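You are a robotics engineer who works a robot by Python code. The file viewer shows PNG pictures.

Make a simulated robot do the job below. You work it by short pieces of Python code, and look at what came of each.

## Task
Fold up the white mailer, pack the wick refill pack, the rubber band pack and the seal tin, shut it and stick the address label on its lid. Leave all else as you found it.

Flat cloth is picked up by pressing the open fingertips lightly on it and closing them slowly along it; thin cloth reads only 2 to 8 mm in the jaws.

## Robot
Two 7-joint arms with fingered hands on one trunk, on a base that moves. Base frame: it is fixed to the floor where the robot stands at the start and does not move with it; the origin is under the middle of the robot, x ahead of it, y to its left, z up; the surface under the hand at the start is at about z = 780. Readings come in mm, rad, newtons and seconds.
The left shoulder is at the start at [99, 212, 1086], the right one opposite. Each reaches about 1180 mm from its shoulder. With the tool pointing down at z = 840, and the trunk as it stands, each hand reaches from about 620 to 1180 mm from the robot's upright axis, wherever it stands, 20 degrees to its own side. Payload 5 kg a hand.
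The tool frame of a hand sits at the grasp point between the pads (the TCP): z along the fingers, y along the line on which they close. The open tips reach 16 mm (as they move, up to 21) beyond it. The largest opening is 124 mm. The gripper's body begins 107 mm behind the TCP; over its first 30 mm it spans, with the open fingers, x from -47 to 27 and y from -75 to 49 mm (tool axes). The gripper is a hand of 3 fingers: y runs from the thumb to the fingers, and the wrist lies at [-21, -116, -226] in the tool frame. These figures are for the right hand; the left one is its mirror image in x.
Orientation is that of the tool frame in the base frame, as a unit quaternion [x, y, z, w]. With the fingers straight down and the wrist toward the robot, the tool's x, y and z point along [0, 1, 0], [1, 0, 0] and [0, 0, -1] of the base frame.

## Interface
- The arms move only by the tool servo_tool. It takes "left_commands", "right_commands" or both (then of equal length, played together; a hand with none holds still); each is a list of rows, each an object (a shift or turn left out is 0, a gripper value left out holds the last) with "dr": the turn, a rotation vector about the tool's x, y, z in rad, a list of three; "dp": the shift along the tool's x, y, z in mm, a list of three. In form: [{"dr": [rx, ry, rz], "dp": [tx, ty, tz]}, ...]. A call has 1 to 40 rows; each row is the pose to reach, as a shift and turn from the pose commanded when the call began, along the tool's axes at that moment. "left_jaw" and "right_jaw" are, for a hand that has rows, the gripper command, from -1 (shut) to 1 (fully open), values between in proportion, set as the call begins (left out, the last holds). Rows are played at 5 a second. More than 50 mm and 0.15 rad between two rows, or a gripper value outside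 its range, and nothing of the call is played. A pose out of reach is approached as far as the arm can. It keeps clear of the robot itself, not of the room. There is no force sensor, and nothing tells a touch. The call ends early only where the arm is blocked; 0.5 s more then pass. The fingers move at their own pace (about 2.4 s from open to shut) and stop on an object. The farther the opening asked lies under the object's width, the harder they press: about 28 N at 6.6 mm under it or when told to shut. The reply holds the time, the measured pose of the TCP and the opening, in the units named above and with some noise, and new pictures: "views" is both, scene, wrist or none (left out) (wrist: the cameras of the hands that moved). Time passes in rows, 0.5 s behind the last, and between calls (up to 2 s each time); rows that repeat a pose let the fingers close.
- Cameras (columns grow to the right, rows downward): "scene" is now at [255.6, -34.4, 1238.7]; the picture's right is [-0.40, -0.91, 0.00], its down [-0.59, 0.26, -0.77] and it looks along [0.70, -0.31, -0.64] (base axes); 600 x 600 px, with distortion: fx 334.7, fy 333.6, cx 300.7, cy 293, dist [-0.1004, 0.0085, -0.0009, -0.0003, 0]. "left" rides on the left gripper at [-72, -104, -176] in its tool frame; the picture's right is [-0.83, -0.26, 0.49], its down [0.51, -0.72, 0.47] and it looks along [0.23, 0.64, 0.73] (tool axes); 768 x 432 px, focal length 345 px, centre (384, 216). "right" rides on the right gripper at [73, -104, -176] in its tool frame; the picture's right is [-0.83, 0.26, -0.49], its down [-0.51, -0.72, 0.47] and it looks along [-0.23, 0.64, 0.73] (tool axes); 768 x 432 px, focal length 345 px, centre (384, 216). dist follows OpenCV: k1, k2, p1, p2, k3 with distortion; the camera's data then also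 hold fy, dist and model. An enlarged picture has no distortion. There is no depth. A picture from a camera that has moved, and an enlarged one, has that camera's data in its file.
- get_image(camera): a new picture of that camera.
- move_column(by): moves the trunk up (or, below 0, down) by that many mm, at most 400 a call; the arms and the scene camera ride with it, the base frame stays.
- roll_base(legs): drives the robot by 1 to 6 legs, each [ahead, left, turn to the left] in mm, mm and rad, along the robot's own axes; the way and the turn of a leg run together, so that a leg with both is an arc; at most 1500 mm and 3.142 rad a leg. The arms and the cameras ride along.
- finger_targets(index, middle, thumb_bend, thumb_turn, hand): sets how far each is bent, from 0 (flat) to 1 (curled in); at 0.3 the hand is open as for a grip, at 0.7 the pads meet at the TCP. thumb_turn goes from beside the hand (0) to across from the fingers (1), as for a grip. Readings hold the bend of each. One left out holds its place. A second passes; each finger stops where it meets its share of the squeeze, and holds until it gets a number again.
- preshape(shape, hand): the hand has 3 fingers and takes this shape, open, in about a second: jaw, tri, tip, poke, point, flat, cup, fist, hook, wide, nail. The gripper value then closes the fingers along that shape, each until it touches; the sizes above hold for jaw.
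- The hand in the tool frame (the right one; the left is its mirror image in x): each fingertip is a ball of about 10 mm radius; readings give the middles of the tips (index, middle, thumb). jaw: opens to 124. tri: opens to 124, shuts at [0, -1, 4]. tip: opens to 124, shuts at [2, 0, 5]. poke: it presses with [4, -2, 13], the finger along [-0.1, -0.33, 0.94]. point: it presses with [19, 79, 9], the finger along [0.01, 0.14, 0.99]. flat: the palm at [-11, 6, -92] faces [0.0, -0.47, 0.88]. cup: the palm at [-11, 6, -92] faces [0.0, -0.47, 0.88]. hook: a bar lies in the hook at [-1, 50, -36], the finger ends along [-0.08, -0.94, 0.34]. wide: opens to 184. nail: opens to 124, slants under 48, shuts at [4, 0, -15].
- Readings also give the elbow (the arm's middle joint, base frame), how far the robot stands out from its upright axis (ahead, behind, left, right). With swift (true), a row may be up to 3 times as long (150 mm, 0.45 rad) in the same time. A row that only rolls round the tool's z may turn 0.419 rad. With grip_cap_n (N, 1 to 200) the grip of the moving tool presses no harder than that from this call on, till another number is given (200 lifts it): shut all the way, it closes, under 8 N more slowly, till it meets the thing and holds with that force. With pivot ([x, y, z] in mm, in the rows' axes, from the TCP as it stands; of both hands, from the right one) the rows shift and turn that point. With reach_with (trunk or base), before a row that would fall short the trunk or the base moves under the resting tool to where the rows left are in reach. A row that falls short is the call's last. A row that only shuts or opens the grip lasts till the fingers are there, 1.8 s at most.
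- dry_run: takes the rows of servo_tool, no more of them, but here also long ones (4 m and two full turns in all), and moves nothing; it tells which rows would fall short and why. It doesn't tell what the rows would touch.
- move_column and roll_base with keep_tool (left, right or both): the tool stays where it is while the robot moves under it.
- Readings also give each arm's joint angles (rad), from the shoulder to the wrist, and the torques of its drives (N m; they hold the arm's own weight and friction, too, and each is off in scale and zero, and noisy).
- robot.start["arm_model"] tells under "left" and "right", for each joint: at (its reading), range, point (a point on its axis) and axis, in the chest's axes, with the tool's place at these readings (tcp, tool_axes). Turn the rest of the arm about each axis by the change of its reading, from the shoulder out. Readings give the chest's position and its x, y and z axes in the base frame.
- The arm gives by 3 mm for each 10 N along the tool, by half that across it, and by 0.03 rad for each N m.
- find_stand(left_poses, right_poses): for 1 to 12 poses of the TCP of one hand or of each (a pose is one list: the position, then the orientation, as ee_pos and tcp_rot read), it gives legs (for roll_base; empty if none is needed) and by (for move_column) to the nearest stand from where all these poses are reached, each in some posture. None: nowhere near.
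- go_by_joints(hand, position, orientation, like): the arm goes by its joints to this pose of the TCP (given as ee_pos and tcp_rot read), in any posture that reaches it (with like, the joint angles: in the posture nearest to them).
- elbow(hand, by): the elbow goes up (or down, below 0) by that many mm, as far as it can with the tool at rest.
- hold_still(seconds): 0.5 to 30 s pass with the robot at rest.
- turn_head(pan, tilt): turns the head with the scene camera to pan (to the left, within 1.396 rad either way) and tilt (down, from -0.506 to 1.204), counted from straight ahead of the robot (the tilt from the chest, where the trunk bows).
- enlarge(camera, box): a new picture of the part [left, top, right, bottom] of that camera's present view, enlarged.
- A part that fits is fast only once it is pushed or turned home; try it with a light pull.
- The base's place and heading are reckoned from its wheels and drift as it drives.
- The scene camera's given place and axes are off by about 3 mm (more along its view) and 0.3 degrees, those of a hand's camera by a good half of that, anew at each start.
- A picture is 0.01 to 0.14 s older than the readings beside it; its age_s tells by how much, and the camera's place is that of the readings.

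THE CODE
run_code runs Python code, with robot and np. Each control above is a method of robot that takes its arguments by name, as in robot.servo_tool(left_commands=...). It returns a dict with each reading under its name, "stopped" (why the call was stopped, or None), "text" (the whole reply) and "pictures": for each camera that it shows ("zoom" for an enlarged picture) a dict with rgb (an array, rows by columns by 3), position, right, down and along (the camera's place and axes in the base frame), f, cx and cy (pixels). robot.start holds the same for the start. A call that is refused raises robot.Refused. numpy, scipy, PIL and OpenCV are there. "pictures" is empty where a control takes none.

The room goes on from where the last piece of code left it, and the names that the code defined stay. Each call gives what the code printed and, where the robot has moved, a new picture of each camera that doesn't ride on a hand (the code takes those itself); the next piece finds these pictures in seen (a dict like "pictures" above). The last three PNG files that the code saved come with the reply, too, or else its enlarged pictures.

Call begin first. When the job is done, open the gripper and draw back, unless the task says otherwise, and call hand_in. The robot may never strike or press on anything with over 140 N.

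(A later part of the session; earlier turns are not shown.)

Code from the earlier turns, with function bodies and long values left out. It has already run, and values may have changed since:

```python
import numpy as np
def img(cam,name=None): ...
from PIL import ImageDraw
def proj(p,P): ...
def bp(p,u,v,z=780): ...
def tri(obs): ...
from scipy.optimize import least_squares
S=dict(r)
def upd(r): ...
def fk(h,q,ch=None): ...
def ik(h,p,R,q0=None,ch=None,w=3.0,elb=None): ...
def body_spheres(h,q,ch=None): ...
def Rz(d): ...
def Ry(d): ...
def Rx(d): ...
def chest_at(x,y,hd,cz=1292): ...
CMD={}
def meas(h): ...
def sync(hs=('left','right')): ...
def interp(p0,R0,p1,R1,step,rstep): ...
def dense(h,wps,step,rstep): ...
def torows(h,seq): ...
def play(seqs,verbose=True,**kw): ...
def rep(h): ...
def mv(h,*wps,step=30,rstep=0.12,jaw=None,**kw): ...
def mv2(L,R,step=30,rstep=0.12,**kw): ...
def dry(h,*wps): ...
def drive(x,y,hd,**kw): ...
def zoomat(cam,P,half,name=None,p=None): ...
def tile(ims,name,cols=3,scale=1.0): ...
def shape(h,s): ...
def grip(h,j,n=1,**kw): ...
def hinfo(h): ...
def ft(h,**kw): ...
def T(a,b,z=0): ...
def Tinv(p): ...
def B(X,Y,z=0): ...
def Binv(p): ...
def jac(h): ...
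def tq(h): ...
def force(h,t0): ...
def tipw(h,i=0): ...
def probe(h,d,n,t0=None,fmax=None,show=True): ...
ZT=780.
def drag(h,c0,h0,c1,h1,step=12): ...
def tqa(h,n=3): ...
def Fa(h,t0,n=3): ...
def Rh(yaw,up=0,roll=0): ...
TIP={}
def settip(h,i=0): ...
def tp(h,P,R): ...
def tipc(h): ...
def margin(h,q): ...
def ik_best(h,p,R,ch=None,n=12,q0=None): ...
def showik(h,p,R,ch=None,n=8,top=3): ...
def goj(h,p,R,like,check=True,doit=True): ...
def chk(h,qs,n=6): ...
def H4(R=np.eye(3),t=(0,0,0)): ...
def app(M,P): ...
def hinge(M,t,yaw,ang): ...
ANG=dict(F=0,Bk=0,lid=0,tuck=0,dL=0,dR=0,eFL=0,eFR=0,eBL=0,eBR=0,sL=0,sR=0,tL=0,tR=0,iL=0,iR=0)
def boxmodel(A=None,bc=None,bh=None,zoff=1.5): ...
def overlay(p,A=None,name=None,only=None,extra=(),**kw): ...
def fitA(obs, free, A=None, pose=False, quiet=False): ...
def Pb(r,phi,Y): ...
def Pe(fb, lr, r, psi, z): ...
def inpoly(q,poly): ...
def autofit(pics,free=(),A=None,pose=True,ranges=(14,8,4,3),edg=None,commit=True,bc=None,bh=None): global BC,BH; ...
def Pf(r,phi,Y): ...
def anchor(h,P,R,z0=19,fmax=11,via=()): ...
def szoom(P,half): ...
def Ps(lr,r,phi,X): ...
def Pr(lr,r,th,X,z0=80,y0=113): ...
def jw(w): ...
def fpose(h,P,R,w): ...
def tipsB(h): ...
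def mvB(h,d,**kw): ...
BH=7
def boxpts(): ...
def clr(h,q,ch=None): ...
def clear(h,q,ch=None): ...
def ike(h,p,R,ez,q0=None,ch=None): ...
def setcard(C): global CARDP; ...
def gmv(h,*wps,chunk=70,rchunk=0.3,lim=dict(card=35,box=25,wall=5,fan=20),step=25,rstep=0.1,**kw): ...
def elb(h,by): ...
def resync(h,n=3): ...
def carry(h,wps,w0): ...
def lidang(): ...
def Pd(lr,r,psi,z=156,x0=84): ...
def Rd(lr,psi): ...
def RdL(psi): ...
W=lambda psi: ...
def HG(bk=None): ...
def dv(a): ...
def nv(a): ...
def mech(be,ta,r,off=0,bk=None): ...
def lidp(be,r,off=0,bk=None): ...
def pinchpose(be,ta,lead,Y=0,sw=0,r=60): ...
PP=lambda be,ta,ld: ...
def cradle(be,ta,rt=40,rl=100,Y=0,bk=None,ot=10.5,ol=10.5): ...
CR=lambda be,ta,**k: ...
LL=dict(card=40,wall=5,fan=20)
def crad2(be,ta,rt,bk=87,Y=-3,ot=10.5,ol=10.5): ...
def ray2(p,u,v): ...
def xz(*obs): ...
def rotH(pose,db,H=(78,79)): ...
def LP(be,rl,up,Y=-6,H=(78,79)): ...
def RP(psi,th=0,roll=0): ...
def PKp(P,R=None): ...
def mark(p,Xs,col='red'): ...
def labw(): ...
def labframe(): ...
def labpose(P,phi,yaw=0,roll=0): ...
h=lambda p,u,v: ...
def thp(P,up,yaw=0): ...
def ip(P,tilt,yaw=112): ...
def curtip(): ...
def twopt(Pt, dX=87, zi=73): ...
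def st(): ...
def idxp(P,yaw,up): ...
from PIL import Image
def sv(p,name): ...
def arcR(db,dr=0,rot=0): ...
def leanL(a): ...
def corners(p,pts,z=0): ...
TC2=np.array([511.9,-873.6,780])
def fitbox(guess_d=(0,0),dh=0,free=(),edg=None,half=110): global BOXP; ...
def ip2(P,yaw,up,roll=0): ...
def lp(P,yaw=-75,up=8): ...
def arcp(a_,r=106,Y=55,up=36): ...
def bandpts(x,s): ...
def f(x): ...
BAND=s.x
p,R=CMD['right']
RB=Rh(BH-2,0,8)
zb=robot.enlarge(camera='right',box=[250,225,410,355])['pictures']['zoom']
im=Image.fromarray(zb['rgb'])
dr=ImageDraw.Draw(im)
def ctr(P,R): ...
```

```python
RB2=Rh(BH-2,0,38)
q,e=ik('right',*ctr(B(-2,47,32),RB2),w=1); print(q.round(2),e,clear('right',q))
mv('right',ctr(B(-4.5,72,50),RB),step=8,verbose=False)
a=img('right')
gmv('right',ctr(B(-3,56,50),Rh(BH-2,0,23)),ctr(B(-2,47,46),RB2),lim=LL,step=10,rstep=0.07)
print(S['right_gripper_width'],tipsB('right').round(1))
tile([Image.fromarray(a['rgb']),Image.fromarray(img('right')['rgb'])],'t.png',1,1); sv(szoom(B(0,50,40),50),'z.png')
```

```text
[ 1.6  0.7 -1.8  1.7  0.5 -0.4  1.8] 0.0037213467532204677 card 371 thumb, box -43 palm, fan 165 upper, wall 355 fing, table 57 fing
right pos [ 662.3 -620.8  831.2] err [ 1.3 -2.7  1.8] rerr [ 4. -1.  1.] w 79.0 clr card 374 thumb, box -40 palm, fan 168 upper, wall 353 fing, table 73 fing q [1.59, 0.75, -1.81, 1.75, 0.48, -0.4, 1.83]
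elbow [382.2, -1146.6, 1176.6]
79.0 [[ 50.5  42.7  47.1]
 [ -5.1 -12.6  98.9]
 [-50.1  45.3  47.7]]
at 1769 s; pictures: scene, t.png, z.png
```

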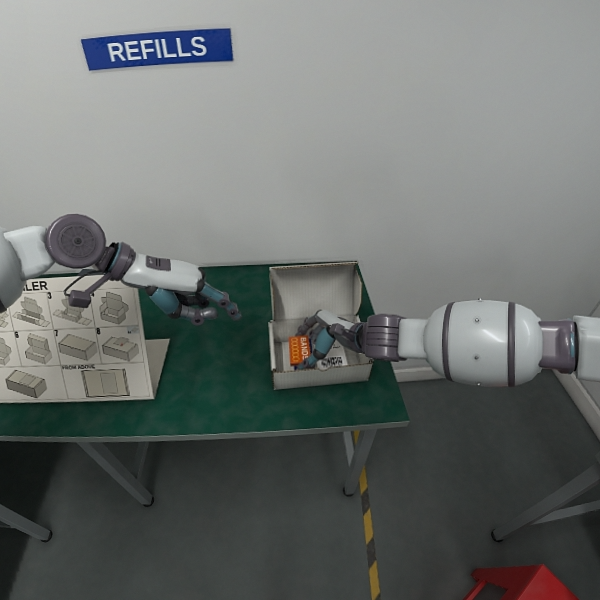

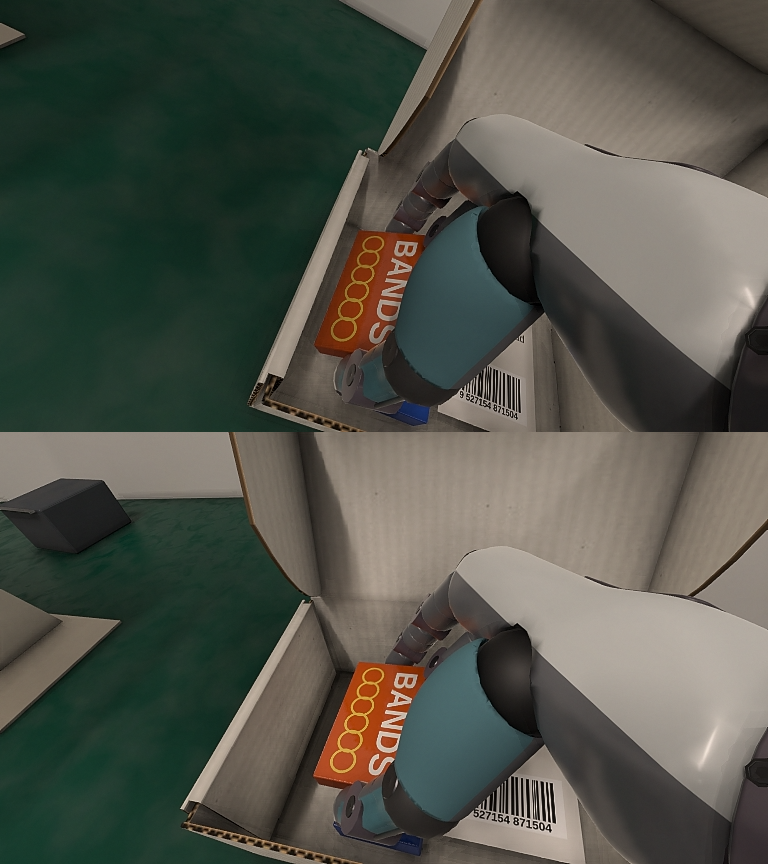

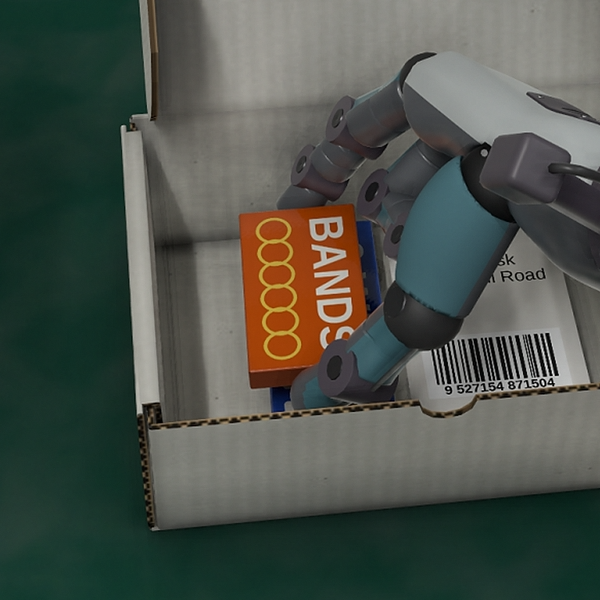

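```python
t0R=tqa('right')
mv('right',ctr(B(-2,46,36),RB2),step=5,verbose=False)
probe('right',[0,0,-1.5],4,t0=t0R,fmax=2.0)
grip('right',jw(90),6); print(S['right_gripper_width'])
p,R=CMD['right']
mv('right',ctr(B(-3,40,60),RB2),ctr(B(-5,25,102),Rh(BH-2,0,25)),ctr(B(-50,15,135),Rh(BH,0,12)),step=12,verbose=False)
gmv('right',(B(-70,-20,175),Rh(BH+45,0,4)),lim=LL)
shape('right','point'); grip('right',-1,1,grip_cap_n=200) if False else None
gmv('right',ip(B(-50,0,150),10,90),lim=LL)
print(S['right_fingertips'],TIP['right'])
za=szoom(B(0,20,20),45); sv(za,'a.png')
for n,uv in []: pass
```

```text
[ 661.2 -619.1  817.9] [ 3.6 -0.4  2. ] F [-1.4 -2.2  0.6] tips z [815.7 867.6 816.5] 79.0
[ 661.2 -619.1  816.4] [ 2.1 -1.7  2.5] F [ 0.1 -0.3  1.3] tips z [814.7 866.6 815.5] 79.0
[ 661.2 -619.1  814.9] [ 2.7 -1.1  3. ] F [ 1.3 -0.6  3.8] tips z [813.6 865.4 815.3] 79.0
90.2
right pos [ 606.3 -694.5  957.2] err [ 1.9 -1.   2.2] rerr [ 1. -1.  0.] w 90.1 clr card 369 fing, box 71 fing, fan 264 upper, wall 429 fing, table 215 thumb q [2.17, 0.78, -2.17, 1.96, 1.4, -0.48, 0.38]
elbow [387.9, -1164.1, 1375.2]
right pos [ 654.9 -743.7  934. ] err [ 2.6 -0.2  0.8] rerr [ 7. -2.  4.] w 0.0 clr card 406 fing, box 50 fing, fan 199 upper, wall 414 wrist, table 193 thumb q [1.92, 0.84, -1.88, 1.71, 2.05, -0.75, -1.16]
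elbow [379.0, -1180.6, 1293.4]
[[18.0, 77.7, -0.7], [-13.8, -9.0, -69.6], [23.3, 38.5, -33.4]] [18.7 77.6  0. ]
at 1786 s; pictures: scene, a.png
```

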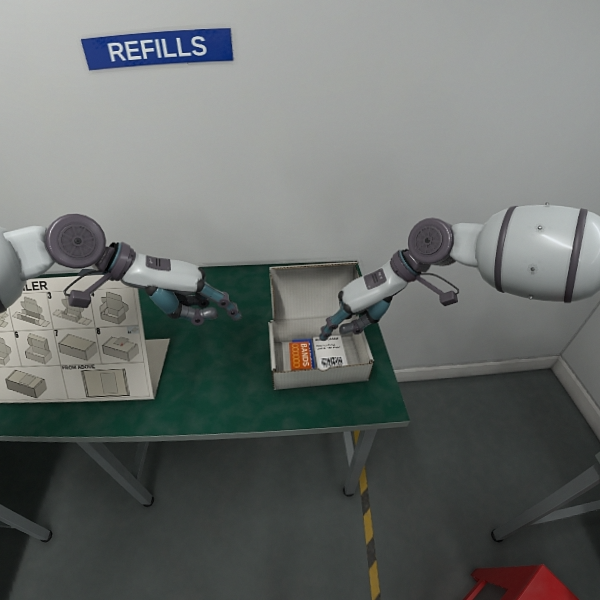

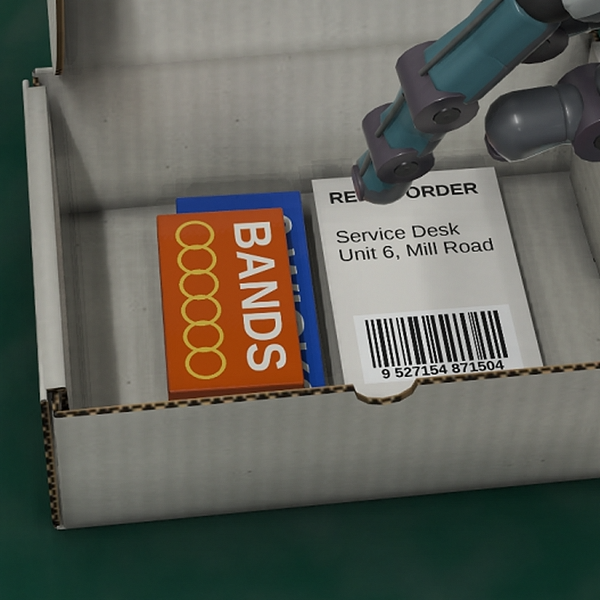

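```python
for n,uv,zz in [('wickBL',(176,198),21),('wickBR',(300,192),21),('wickR',(325,386),21),('labBL',(313,179),19.3),('labL',(343,385),19.3),('bandBR',(283,208),35),('bandFR',(303,385),35),('bandFL',(167,392),35)]: print(n,Binv(bp(za,*uv,ZT+zz)).round(1))
mv('right',ip(B(-10,0,100),10,90),ip(B(0,3,45),10,90),ip(B(0,3,31),10,90),step=12,verbose=False)
t0R=tqa('right'); st()
mv('right',ip(B(0,3,26.5),10,90),step=2,verbose=False); st()
ims=[Image.fromarray(szoom(B(0,20,20),45)['rgb'])]
mv('right',ip(B(0,13,26.5),10,90),step=3,verbose=False); st()
za=szoom(B(0,20,20),45); ims.append(Image.fromarray(za['rgb']))
tile(ims,'t.png',2,0.9)
```

```text
wickBL [58.5 58.7 21. ]
wickBR [56.2  8.5 21. ]
wickR [-38.7  11.6  21. ]
labBL [64.   2.  19.3]
labL [-37.8   4.7  19.3]
bandBR [36.8 18.1 35. ]
bandFR [-47.4  21.4  35. ]
bandFL [-45.1  71.   35. ]
[ 2.3  1.4 33.4] [-0.2 -0.3  0.9] [[-58.0, 177.0, 241.0], [-73.0, 218.0, 268.0]] [-1.5  3.2  3.7]
[ 2.1  1.6 28.9] [-0.5  0.1  0.1] [[-58.0, 177.0, 241.0], [-73.0, 218.0, 268.0]] [-1.5  2.7  3.1]
[ 1.1 12.8 28.3] [-0.3 -1.7  0.9] [[-58.0, 177.0, 241.0], [-73.0, 218.0, 268.0]] [-1.5  3.   3.4]
at 1792 s; pictures: scene, t.png
```

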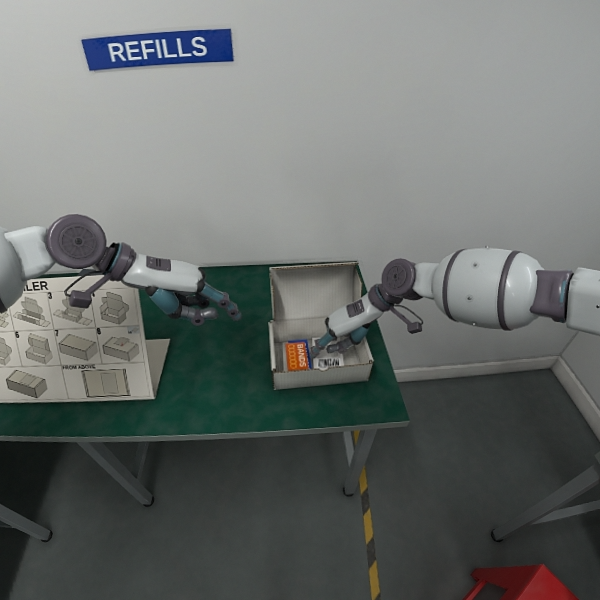

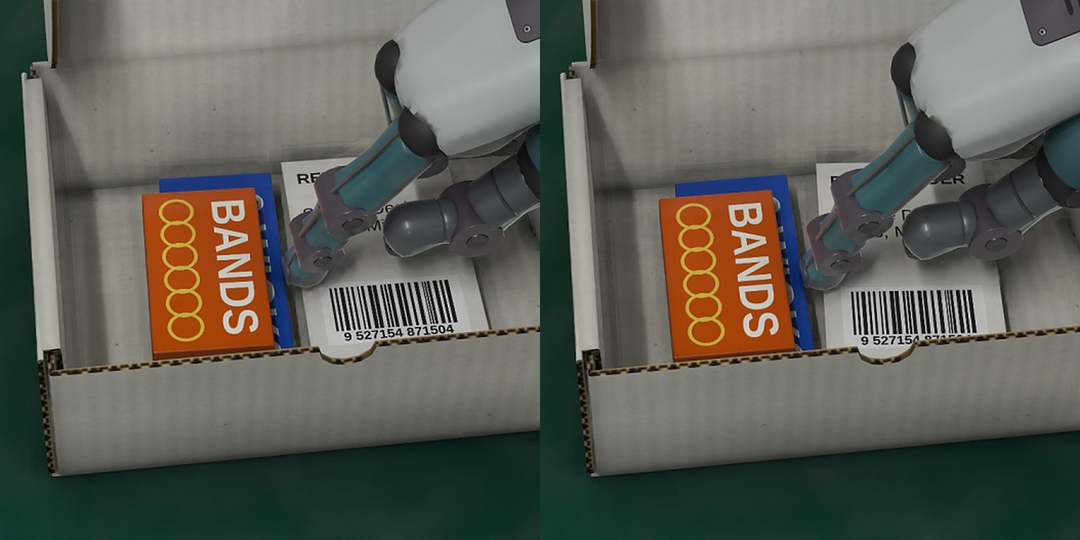

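```python
mv('right',ip(B(1,0,26.5),10,90),step=3,verbose=False); st()
mv('right',ip(B(1,0,34),10,90),step=3,verbose=False)
mv('right',ip(B(-10,-5,95),10,90),step=15,verbose=False)
za=szoom(B(0,0,20),45); sv(za,'a.png')
zb=zoomat('right',B(5,-20,19),90); sv(zb,'b.png')
```

```text
[ 3.6 -0.8 27.8] [-0.8  1.2  3.4] [[-58.0, 177.0, 241.0], [-73.0, 219.0, 268.0]] [-1.7  3.4  3.9]
at 1796 s; pictures: scene, a.png, b.png
```

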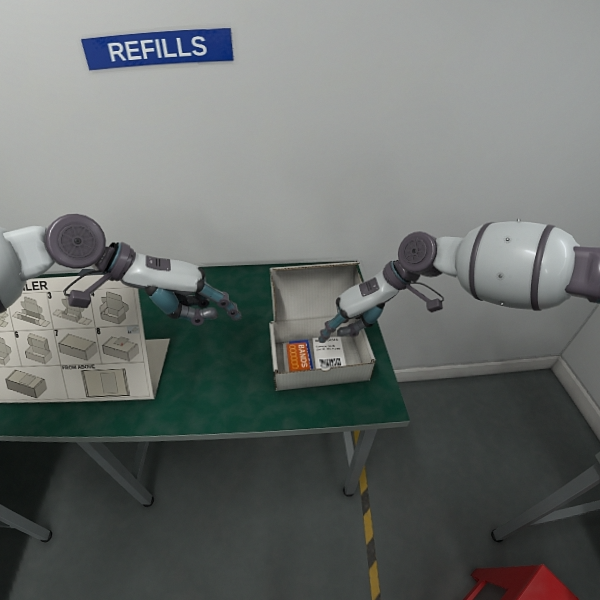

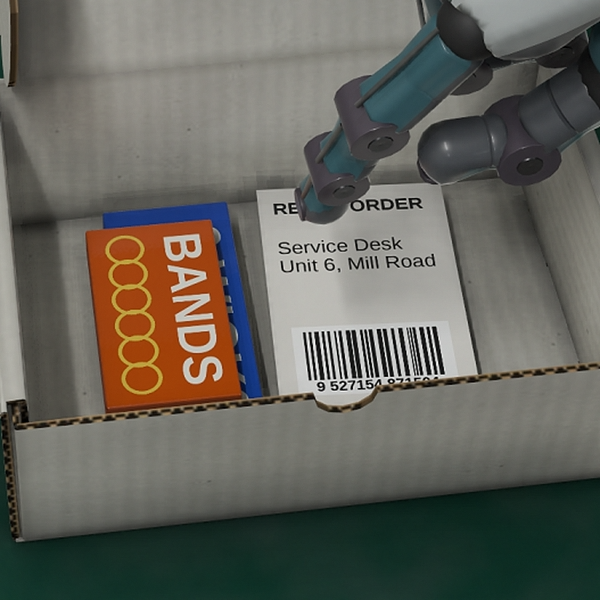

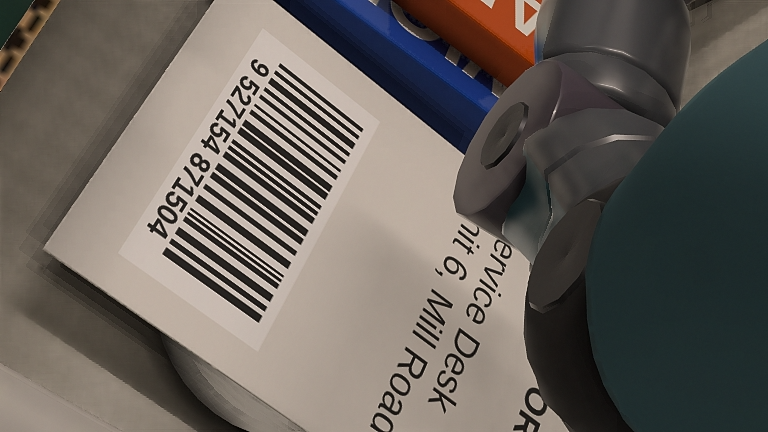

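```python
z=szoom(B(0,0,70),95)
autofit([z],free=[],edg={'front':[0,1,2,3],'sL':[1,3],'sR':[1],'dR':[3,4,5]},ranges=(10,6,3))
overlay(z,ANG,'c.png',only=['lid','tuck','front','s','d'])
for n,uv,zz in [('wickBL',(103,213),21),('wickBR',(227,202),21),('wickR',(262,396),21),('labBL',(257,190),19.3),('labL',(279,393),19.3),('labBR',(443,182),19.3),('labR',(478,375),19.3),('bandBR',(211,220),35),('bandFR',(241,398),35),('bandFL',(106,410),35)]: print(n,Binv(bp(za,*uv,ZT+zz)).round(1))
for n,uv,zz in [('labFR',(44,248),19.3),('tin',(163,335),17),('tin',(185,385),17),('tin',(230,425),17)]: print(n,Binv(bp(zb,*uv,ZT+zz)).round(1))
```

```text
fit {} [ 669.6 -665.7   10.9] n 141 med 0.49
wickBL [56.7 70.2 21. ]
wickBR [56.2 19.9 21. ]
wickR [-38.9  20.2  21. ]
labBL [62.5  6.6 19.3]
labL [-37.1  13.4  19.3]
labBR [ 57.4 -69.6  19.3]
labR [-38.3 -62.2  19.3]
bandBR [35.9 29.3 35. ]
bandFR [-48.8  29.8  35. ]
bandFL [-47.9  79.1  35. ]
labFR [-51.6 -62.6  19.3]
tin [-25.1 -63.7  17. ]
tin [-17.3 -69.7  17. ]
tin [ -6.4 -71.9  17. ]
at 1796 s; pictures: c.png
```

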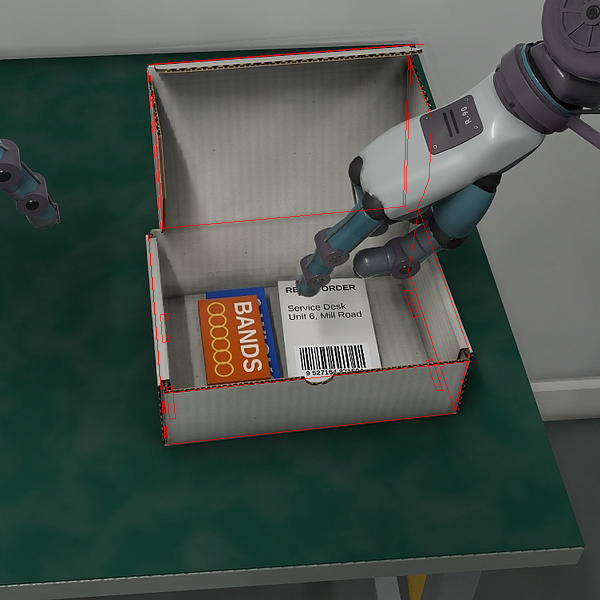

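```python
mv('right',ip(B(-5,12,45),10,90),ip(B(-5,13.5,32),10,90),step=12,verbose=False)
t0R=tqa('right'); st()
mv('right',ip(B(-5,14.5,27.3),10,90),step=2,verbose=False); st()
mv('right',ip(B(-5,20,27),10,90),step=2,verbose=False); st()
ims=[Image.fromarray(szoom(B(0,20,20),45)['rgb'])]
mv('right',ip(B(-5,22,24),10,90),ip(B(-5,29,23),10,90),step=2,verbose=False); st()
za=szoom(B(0,20,20),45); ims.append(Image.fromarray(za['rgb']))
tile(ims,'t.png',2,0.9)
```

```text
[-2.4 11.4 35. ] [-0.1  0.4  0.4] [[-54.0, 182.0, 241.0], [-69.0, 224.0, 268.0]] [-1.5  2.9  3.3]
[-2.  13.1 29.9] [ 0.4 -0.5  1. ] [[-54.0, 182.0, 241.0], [-69.0, 224.0, 268.0]] [-1.6  2.8  3.5]
[-3.7 18.2 30. ] [ 0.1 -0.1  0.4] [[-54.0, 182.0, 241.0], [-69.0, 224.0, 268.0]] [-1.3  2.5  2.8]
[-2.2 28.6 25.5] [ 0.4  0.7 -1. ] [[-54.0, 182.0, 241.0], [-69.0, 224.0, 268.0]] [-1.7  3.1  3.5]
at 1802 s; pictures: scene, t.png
```

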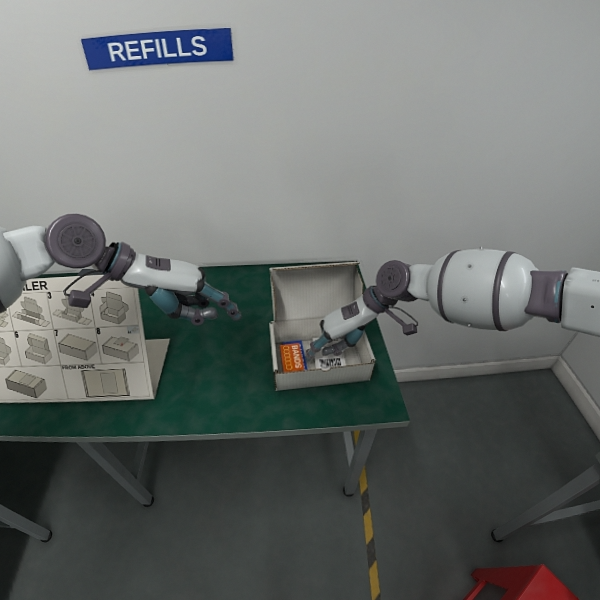

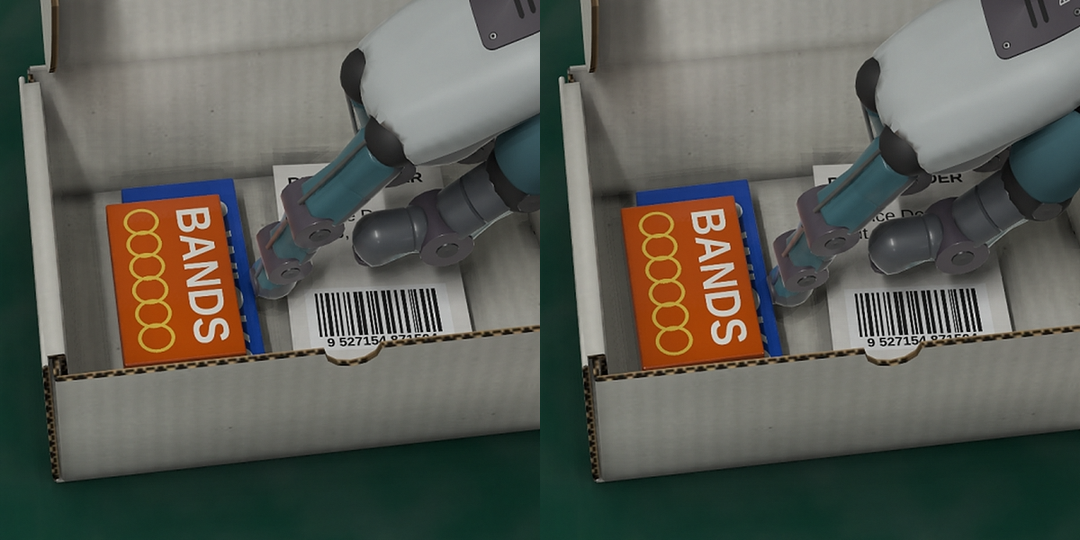

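```python
mv('right',ip(B(-12,25,19),10,90),step=3,verbose=False); st()
mv('right',ip(B(-12,14,18.5),10,90),step=2,verbose=False); st()
mv('right',ip(B(-12,20,19),10,90),ip(B(-12,20,45),10,90),ip(B(-25,5,110),10,90),step=10,verbose=False)
za=szoom(B(0,10,20),45); sv(za,'a.png')
zb=zoomat('right',B(0,-15,19),110); sv(zb,'b.png')
```

```text
[-9.4 23.5 20.7] [-0.2 -0.9  0.5] [[-54.0, 182.0, 241.0], [-69.0, 224.0, 268.0]] [-1.4  2.9  3.3]
[-10.   13.4  20.9] [-0.  -0.7  0.7] [[-54.0, 181.0, 242.0], [-69.0, 223.0, 268.0]] [-1.6  2.9  3.9]
at 1807 s; pictures: scene, a.png, b.png
```

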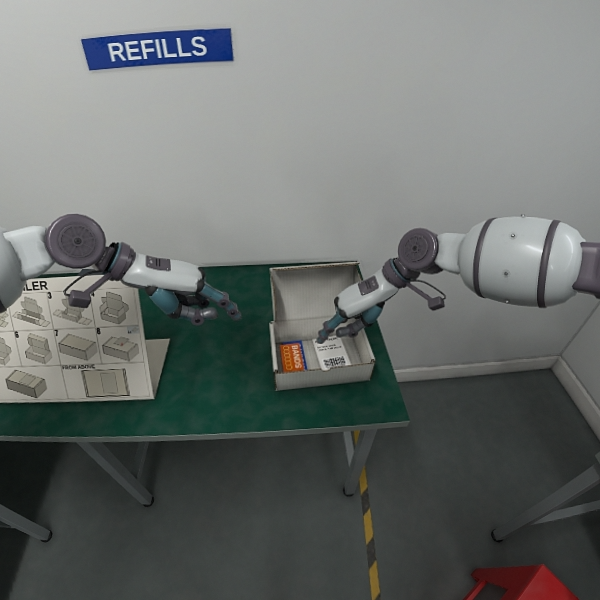

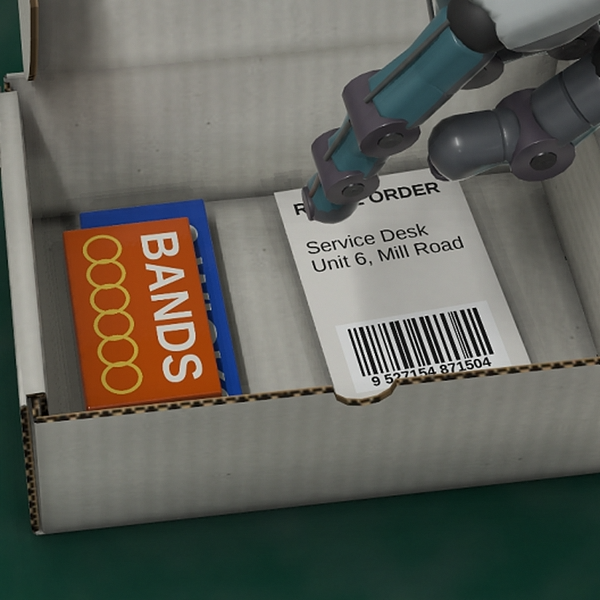

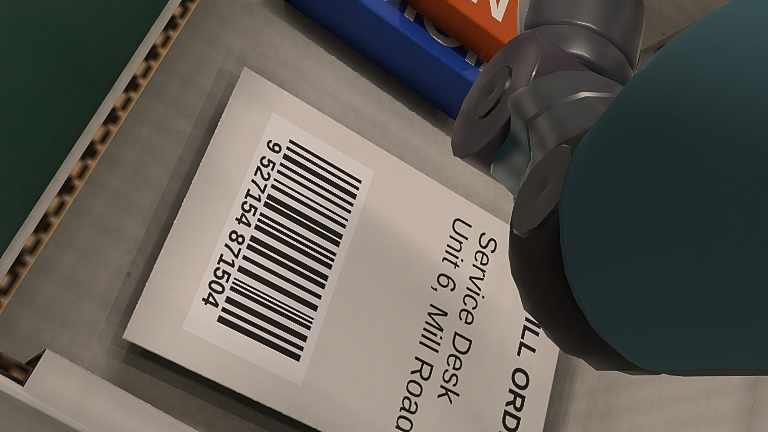

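```python
for n,uv,zz in [('wickBR',(203,200),21),('wickR',(242,394),21),('labBL',(274,193),19.3),('labL',(335,392),19.3),('labR',(529,364),19.3),('labR2',(461,183),19.3),('bandFL',(86,405),35),('bandBL',(63,232),35)]: print(n,Binv(bp(za,*uv,ZT+zz)).round(1))
for n,uv,zz in [('labFR',(123,339),19.3),('labFL',(246,67),19.3),('labR',(300,432),19.3)]: print(n,Binv(bp(zb,*uv,ZT+zz)).round(1))
for n,a,b in [('barTL',(347,329),(361,180)),('barTR',(480,306),(300,361))]:
    X,r=tri([(za,*a),(zb,*b)]); print(n,Binv(X).round(1),r)
mv('right',ip(B(-35,15,150),10,90),verbose=False)
shape('right','jaw'); grip('right',jw(84),4); print(S['right_fingertips'],S['right_gripper_width'],S['right_bend'])
sv(img('right'),'r.png'); sv(szoom(B(-30,-30,150),70),'z.png')
```

```text
wickBR [56.2 37.6 21. ]
wickR [-39.1  35.   21. ]
labBL [57.8  8.3 19.3]
labL [-41.3   0.3  19.3]
labR [-37.8 -74.6  19.3]
labR2 [ 53.6 -68.3  19.3]
bandFL [-46.8  93.4  35. ]
bandBL [34.8 95.5 35. ]
labFR [-45.2 -77.7  19.3]
labFL [-51.9  -1.6  19.3]
labR [  1.4 -75.6  19.3]
barTL [-11.   -9.3  17.7] [0.9 0.9]
barTR [ -7.1 -61.8  19.3] [1.4 1.4]
[[8.6, 51.0, 5.0], [-14.7, 52.5, 4.6], [0.3, -52.9, 4.0]] 84.7 [0.43, 0.43, 0.43, 0.99]
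at 1811 s; pictures: scene, r.png, z.png
```

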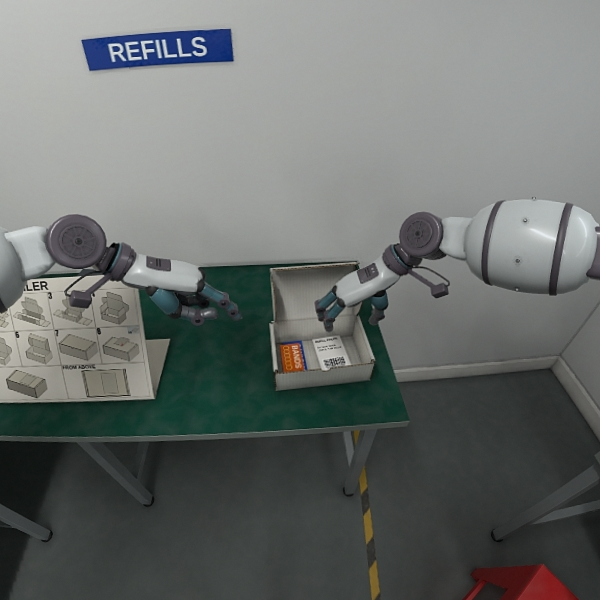

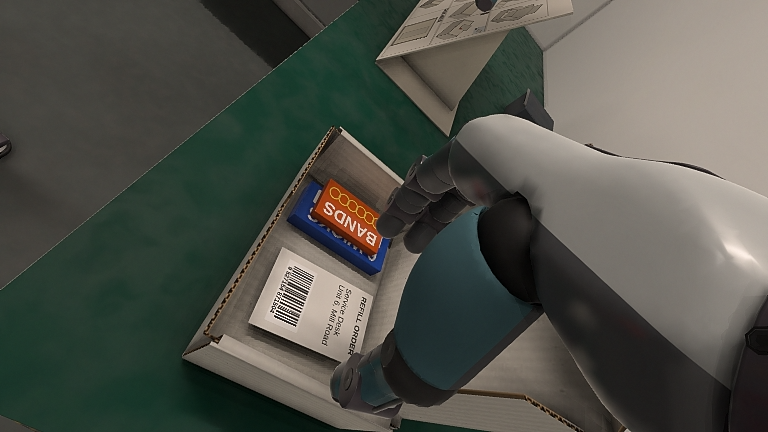

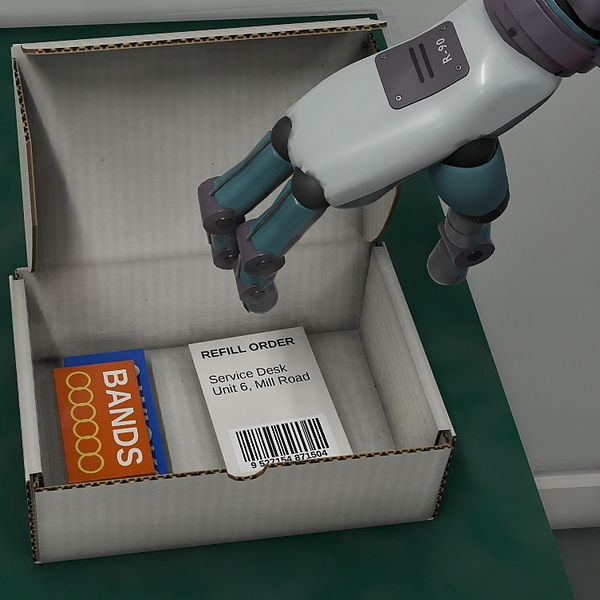

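```python
grip('right',jw(84),1,grip_cap_n=3)
r=upd(robot.finger_targets(index=0.527,middle=0.53,thumb_bend=0.33,hand='right'))
FT=np.array(S['right_fingertips']); print(FT,S['right_bend'],S['right_gripper_width'])
def gc(FT): return np.array([0,(FT[:2,1].mean()+FT[2,1])/2,FT[:,2].mean()])
GC=gc(FT); print(GC)
RG=Rz(BH+4.5)@Ry(-4)@Rh(90,0)
def gp(P,R): return (np.array(P,float)-R@GC,R)
gmv('right',gp(B(-48,-37,130),RG),gp(B(-35,-37,70),RG),lim=LL,step=15)
print(tipsB('right').round(1))
sv(img('right'),'r.png'); sv(szoom(B(-30,-35,60),55),'z.png')
```

```text
[[  7.3  43.1   5.3]
 [-16.7  45.3   4.9]
 [ -0.5 -53.    4.5]] [0.49, 0.47, 0.36, 0.99] 80.5
[ 0.  -4.4  4.9]
right pos [ 642.9 -705.7  866.2] err [ 2.2 -1.2 11.3] rerr [-37. -14. -14.] w 98.8 clr card 361 fing, box -18 fing, fan 229 upper, wall 395 wrist, table 123 fing q [1.83, 0.7, -1.9, 1.58, 2.07, -0.8, -1.21]
elbow [419.0, -1126.2, 1260.4]
[[ -43.3    3.3   79.6]
 [ -19.9    2.4   80.6]
 [ -27.5 -109.    88.6]]
at 1816 s; pictures: scene, r.png, z.png
```

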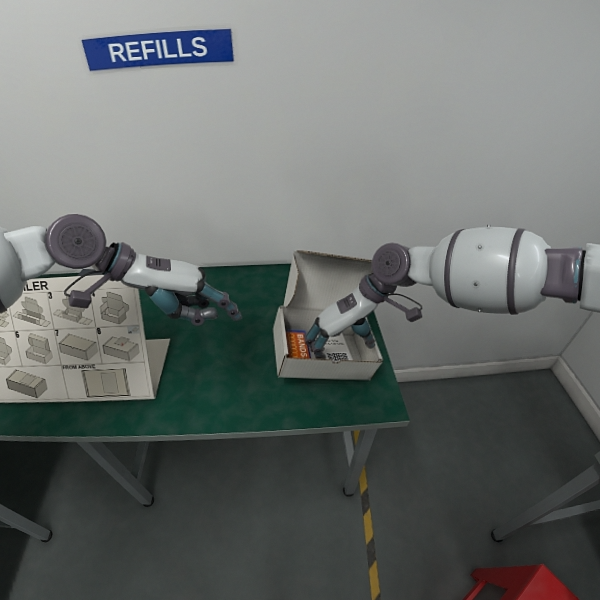

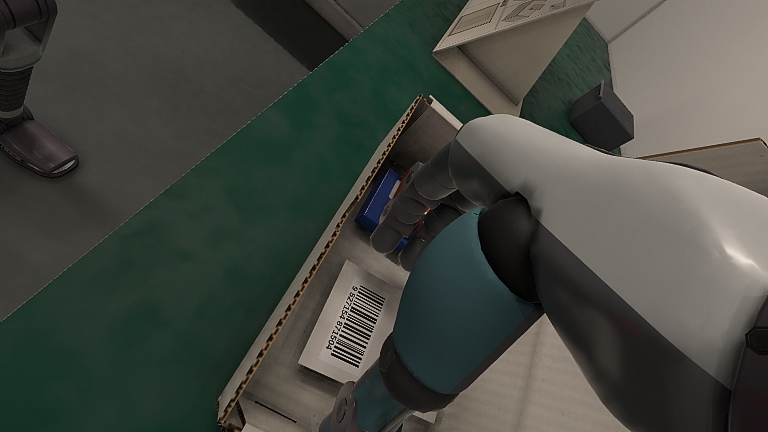

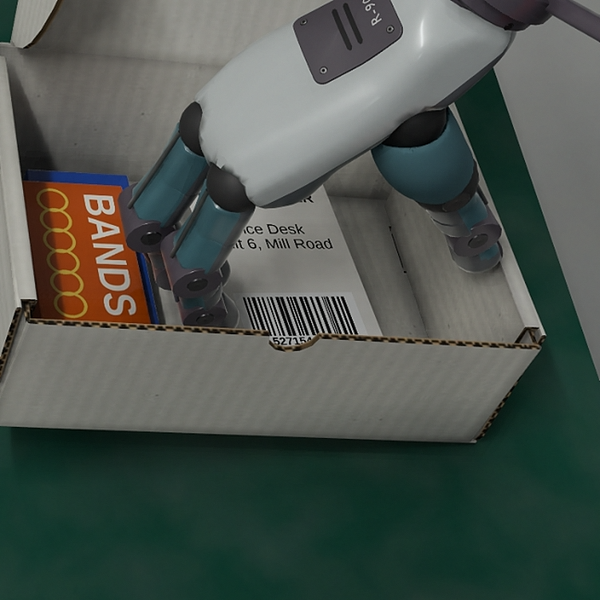

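```python
ims=[]
for k in range(4):
    mvB('right',[0,0,4],step=1,verbose=False); print(tipsB('right').round(0).tolist())
    ims.append(Image.fromarray(szoom(B(0,0,60),100)['rgb']))
tile(ims,'t.png',2,0.8)
```

```text
[[-43.0, 4.0, 75.0], [-20.0, 3.0, 76.0], [-27.0, -115.0, 84.0]]
[[-43.0, 5.0, 81.0], [-20.0, 4.0, 82.0], [-27.0, -114.0, 89.0]]
[[-43.0, 2.0, 84.0], [-19.0, 2.0, 85.0], [-27.0, -116.0, 90.0]]
[[-44.0, 4.0, 87.0], [-21.0, 3.0, 87.0], [-28.0, -114.0, 93.0]]
at 1821 s; pictures: scene, t.png
```

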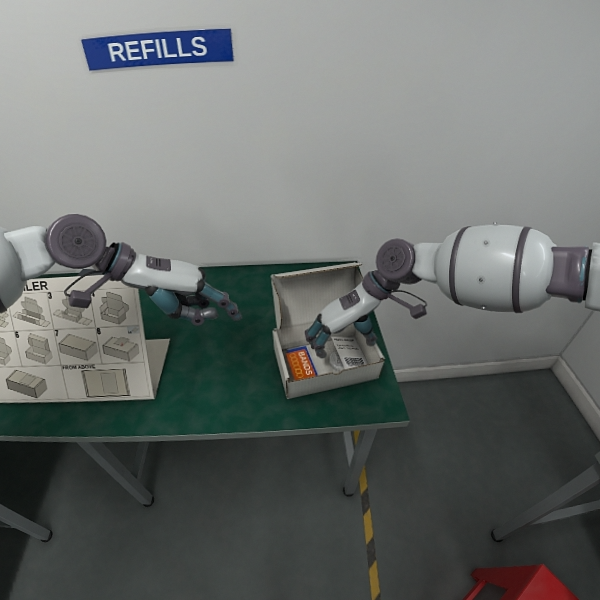

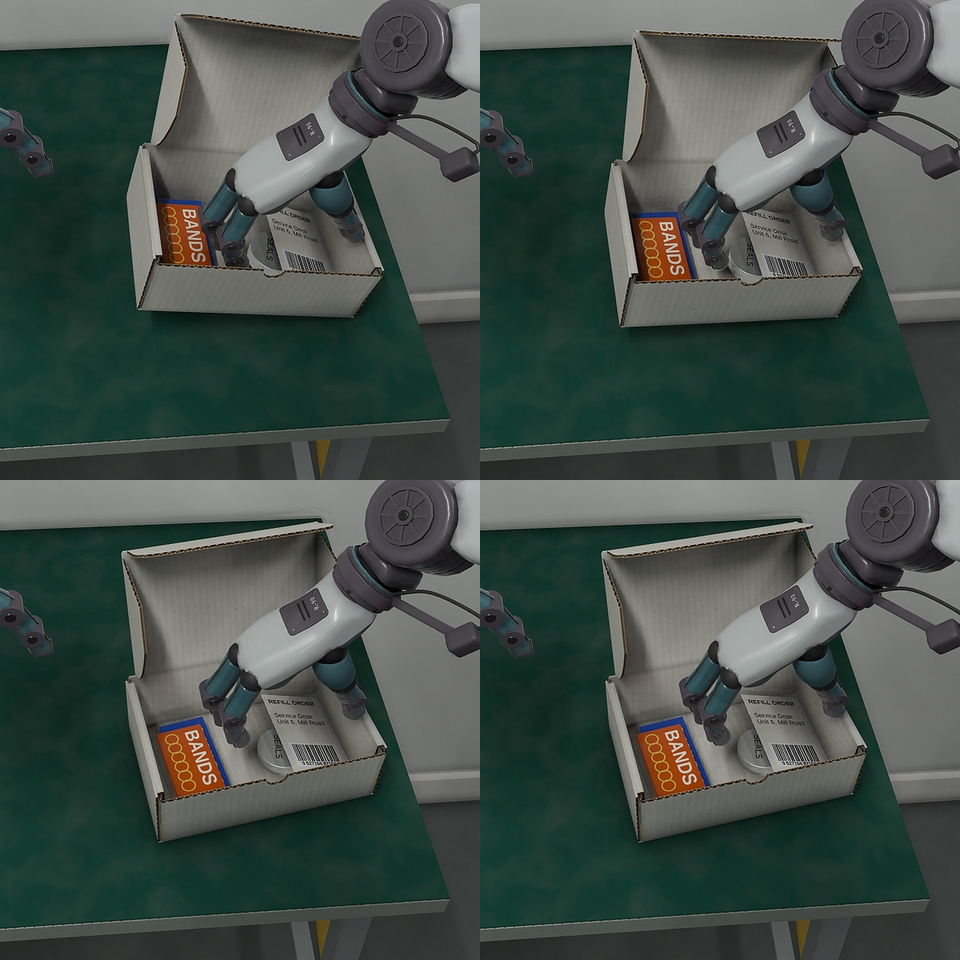

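```python
mvB('right',[-35,10,55],step=12,verbose=False)
print(S['right_fingertips'],S['right_bend'])
z=szoom(B(0,0,70),100); sv(z,'z.png')
za=szoom(B(0,-60,20),45); sv(za,'a.png'); pr=img('right'); sv(pr,'r.png')
```

```text
[[7.4, 38.3, 4.6], [-15.9, 35.8, 5.4], [-0.3, -80.6, -2.1]] [0.52, 0.53, 0.37, 0.98]
at 1823 s; pictures: scene, z.png, a.png, r.png
```

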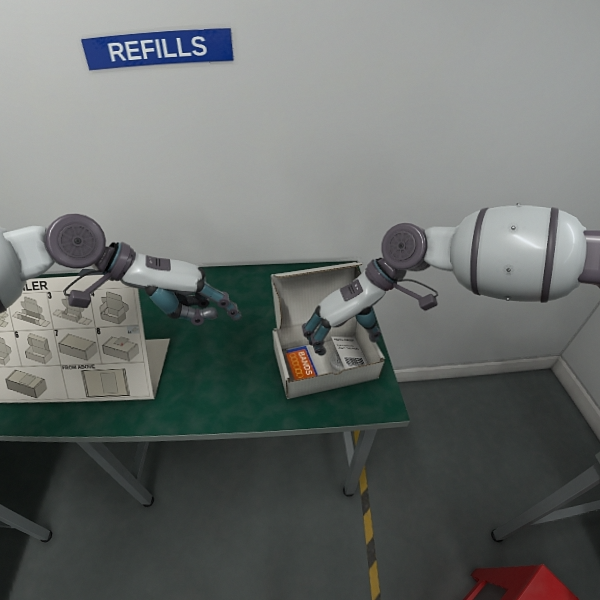

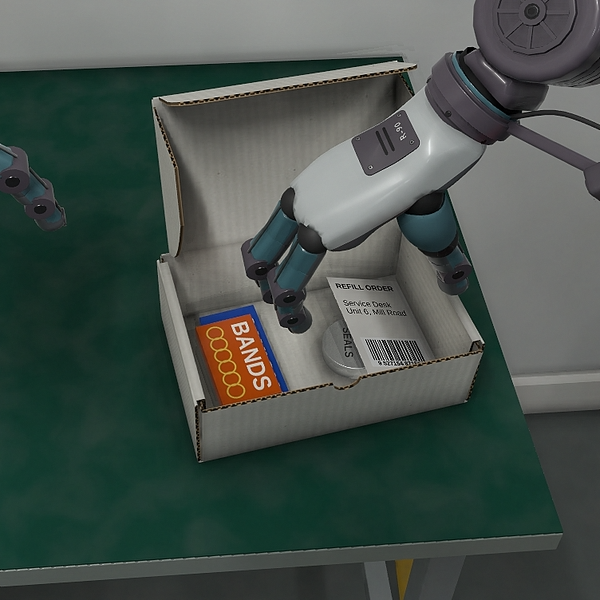

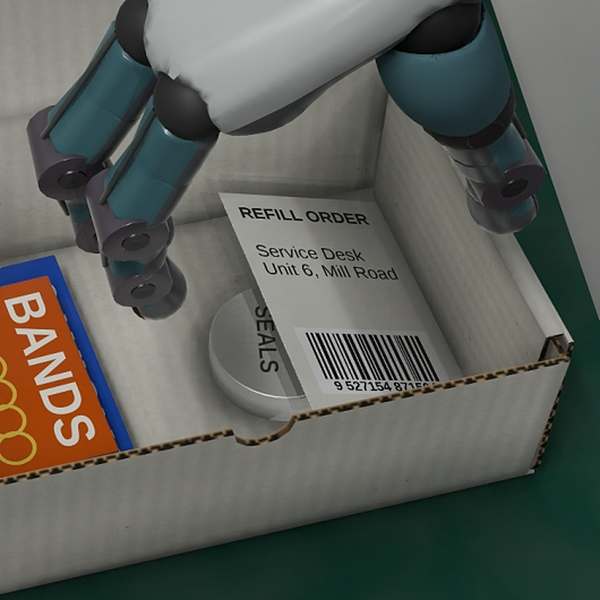

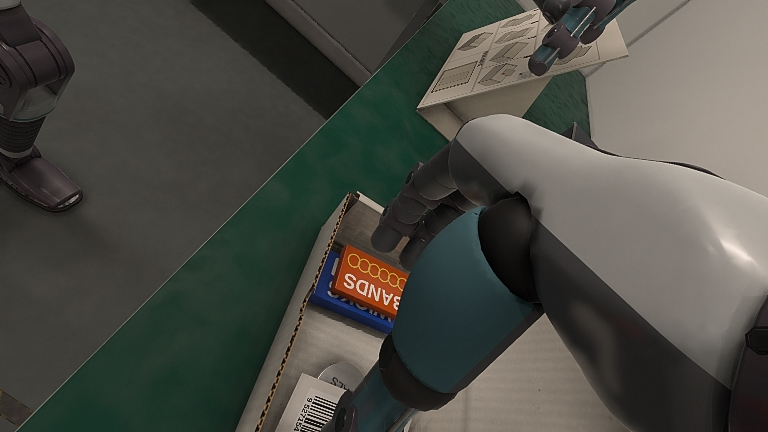

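```python
a=bp(z,201,461,ZT+1); b=bp(z,468,402,ZT+1); bh0=np.degrees(np.arctan2(*(a-b)[[1,0]]))-90; print(np.linalg.norm(a-b),bh0)
bc0=(a+b)/2+Rz(bh0)@np.array([77,0,0])
autofit([z],free=['lid','tuck'],edg={'front':[0,1,2,3],'sL':[0,1,2,3],'sR':[1],'lid':[2,3],'tuck':[3],'dL':[3,4,5]},ranges=(8,5,3),bc=bc0,bh=bh0)
overlay(z,ANG,'c.png',only=['lid','tuck','front','s','d'])
print([(Rz(-7.6)@(B(X,Y)-TC2)).round(0)[:2].tolist() for X,Y in [(-77,-116),(77,-116),(-77,116)]])
grip('right',jw(60),3,grip_cap_n=200); shape('right','point'); robot.hold_still(seconds=1); 
gmv('right',ip(B(-45,10,150),10,90),lim=LL)
print(S['right_fingertips'])
za=szoom(B(0,-55,20),45); sv(za,'a.png'); zb=zoomat('right',B(0,-55,19),110); sv(zb,'b.png')
```

```text
229.6166555371688 17.75326832012246
fit {'lid': -4.9, 'tuck': 55.3} [ 659.4 -680.6   18. ] n 230 med 0.47
[[117.0, 44.0], [268.0, 72.0], [75.0, 272.0]]
right pos [ 657.8 -755.1  935.2] err [ 2.8 -2.   2. ] rerr [2. 5. 0.] w 118.8 clr card 418 fing, box 48 fing, fan 198 upper, wall 400 wrist, table 192 thumb q [1.88, 0.83, -1.84, 1.64, 2.13, -0.86, -1.36]
elbow [384.8, -1177.1, 1286.6]
[[18.2, 78.8, -0.1], [-13.2, -8.8, -70.3], [23.5, 36.8, -32.2]]
at 1829 s; pictures: scene, c.png, a.png, b.png
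```

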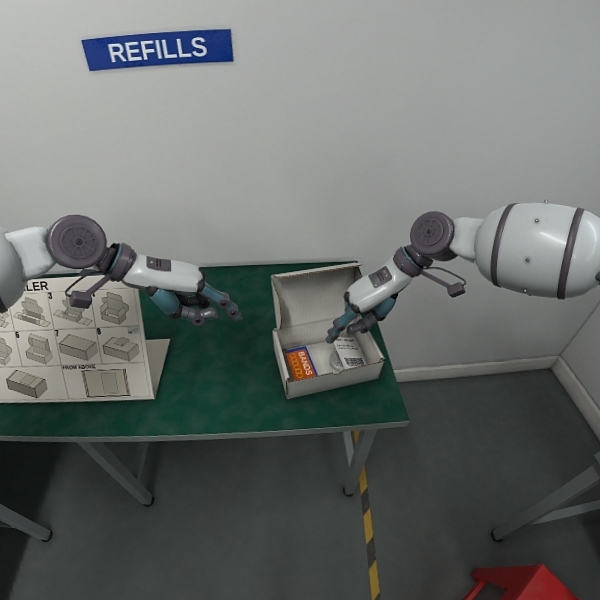

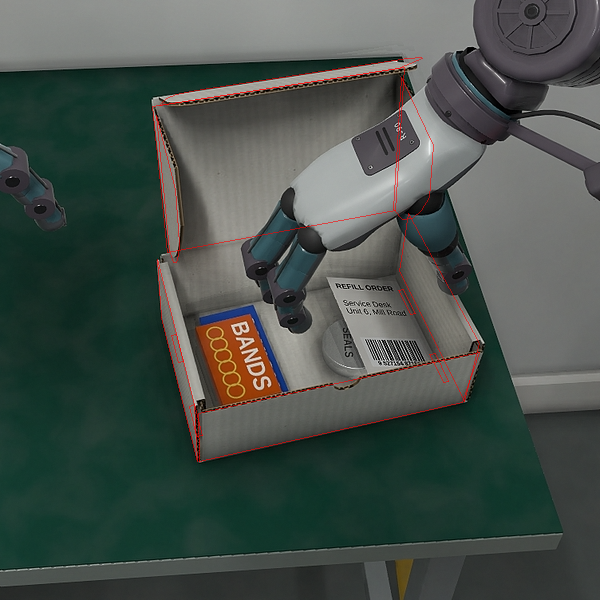

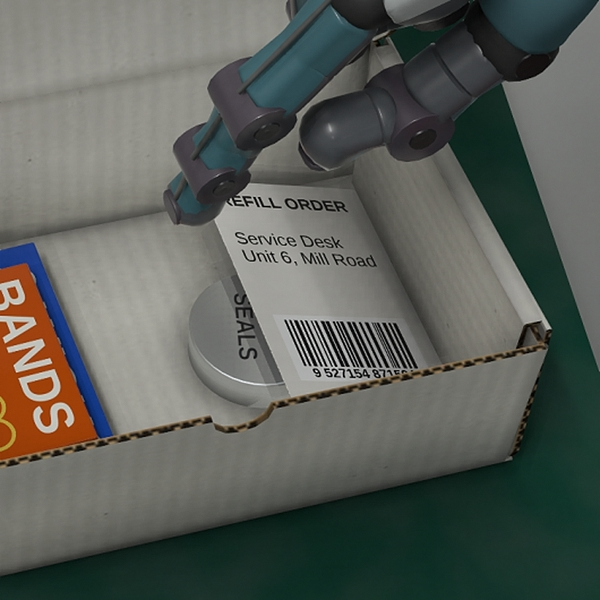

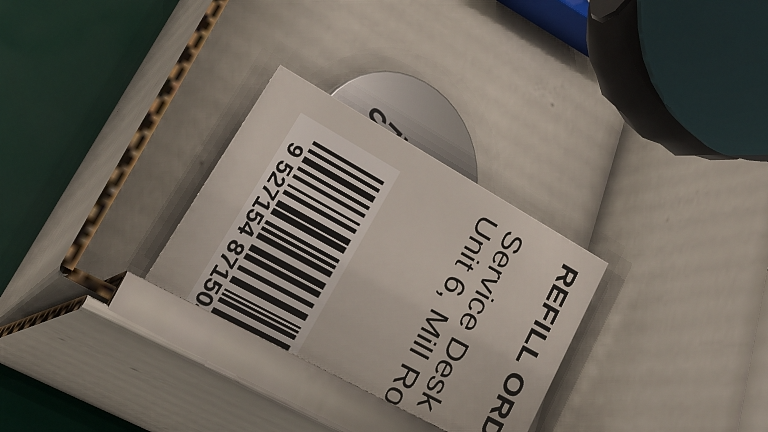

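```python
ANG['lid']=-11; ANG['tuck']=70
def fitlabel(obs,x0):
    # obs: (pic,(x,y) in label frame [x along length from centre, y to left],(u,v))
    def M(x): return B(*x[:3]),Rz(BH+x[3])@Rx(x[4])@Ry(x[5])
    def f(x):
        c,R=M(x); return np.concatenate([proj(p,c+R@np.array([*q,0]))-np.array(uv) for p,q,uv in obs])
    s=least_squares(f,x0); c,R=M(s.x); print('label',s.x.round(1),'res',np.abs(s.fun).max().round(1))
    for n,q in [('FL',(-57,38)),('FR',(-57,-38)),('BL',(57,38)),('BR',(57,-38))]: print(' ',n,Binv(c+R@np.array([*q,0])).round(1),end='')
    print(); return c,R
BARL=(-18.0,26.3); BARR=(-18,-26.3)
c,R=fitlabel([(zb,(-57,38),(280,65)),(zb,(57,38),(607,264)),(za,(57,-38),(352,188)),(za,BARL,(285,321)),(zb,BARL,(383,184)),(za,BARR,(402,321))],[5,-68,20,0,25,0])
for uv in [(331,93),(380,71),(440,92),(475,140),(478,180)]: print(Binv(bp(zb,*uv,ZT+19)).round(1))
for uv in [(230,276),(195,305),(188,335),(215,370),(260,386)]: print(Binv(bp(za,*uv,ZT+19)).round(1))
```

```text
label [  9.9 -73.4  14.3   0.4  20.9   1. ] res 4.0
  FL [-47.3 -38.6  28.8]  FR [ -46.8 -109.7    1.7]  BL [ 66.7 -37.2  26.9]  BR [  67.1 -108.2   -0.1]
[-29.2 -32.9  19. ]
[-19.1 -19.6  19. ]
[  0.3 -15.   19. ]
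[ 16.4 -21.9  19. ]
[ 21.8 -31.9  19. ]
[ 19.8 -36.3  19. ]
[  9.5 -18.5  19. ]
[ -3.6 -11.4  19. ]
[-21.7 -16.3  19. ]
[-32.9 -30.4  19. ]
at 1829 s; pictures: none, as the robot has not moved
```

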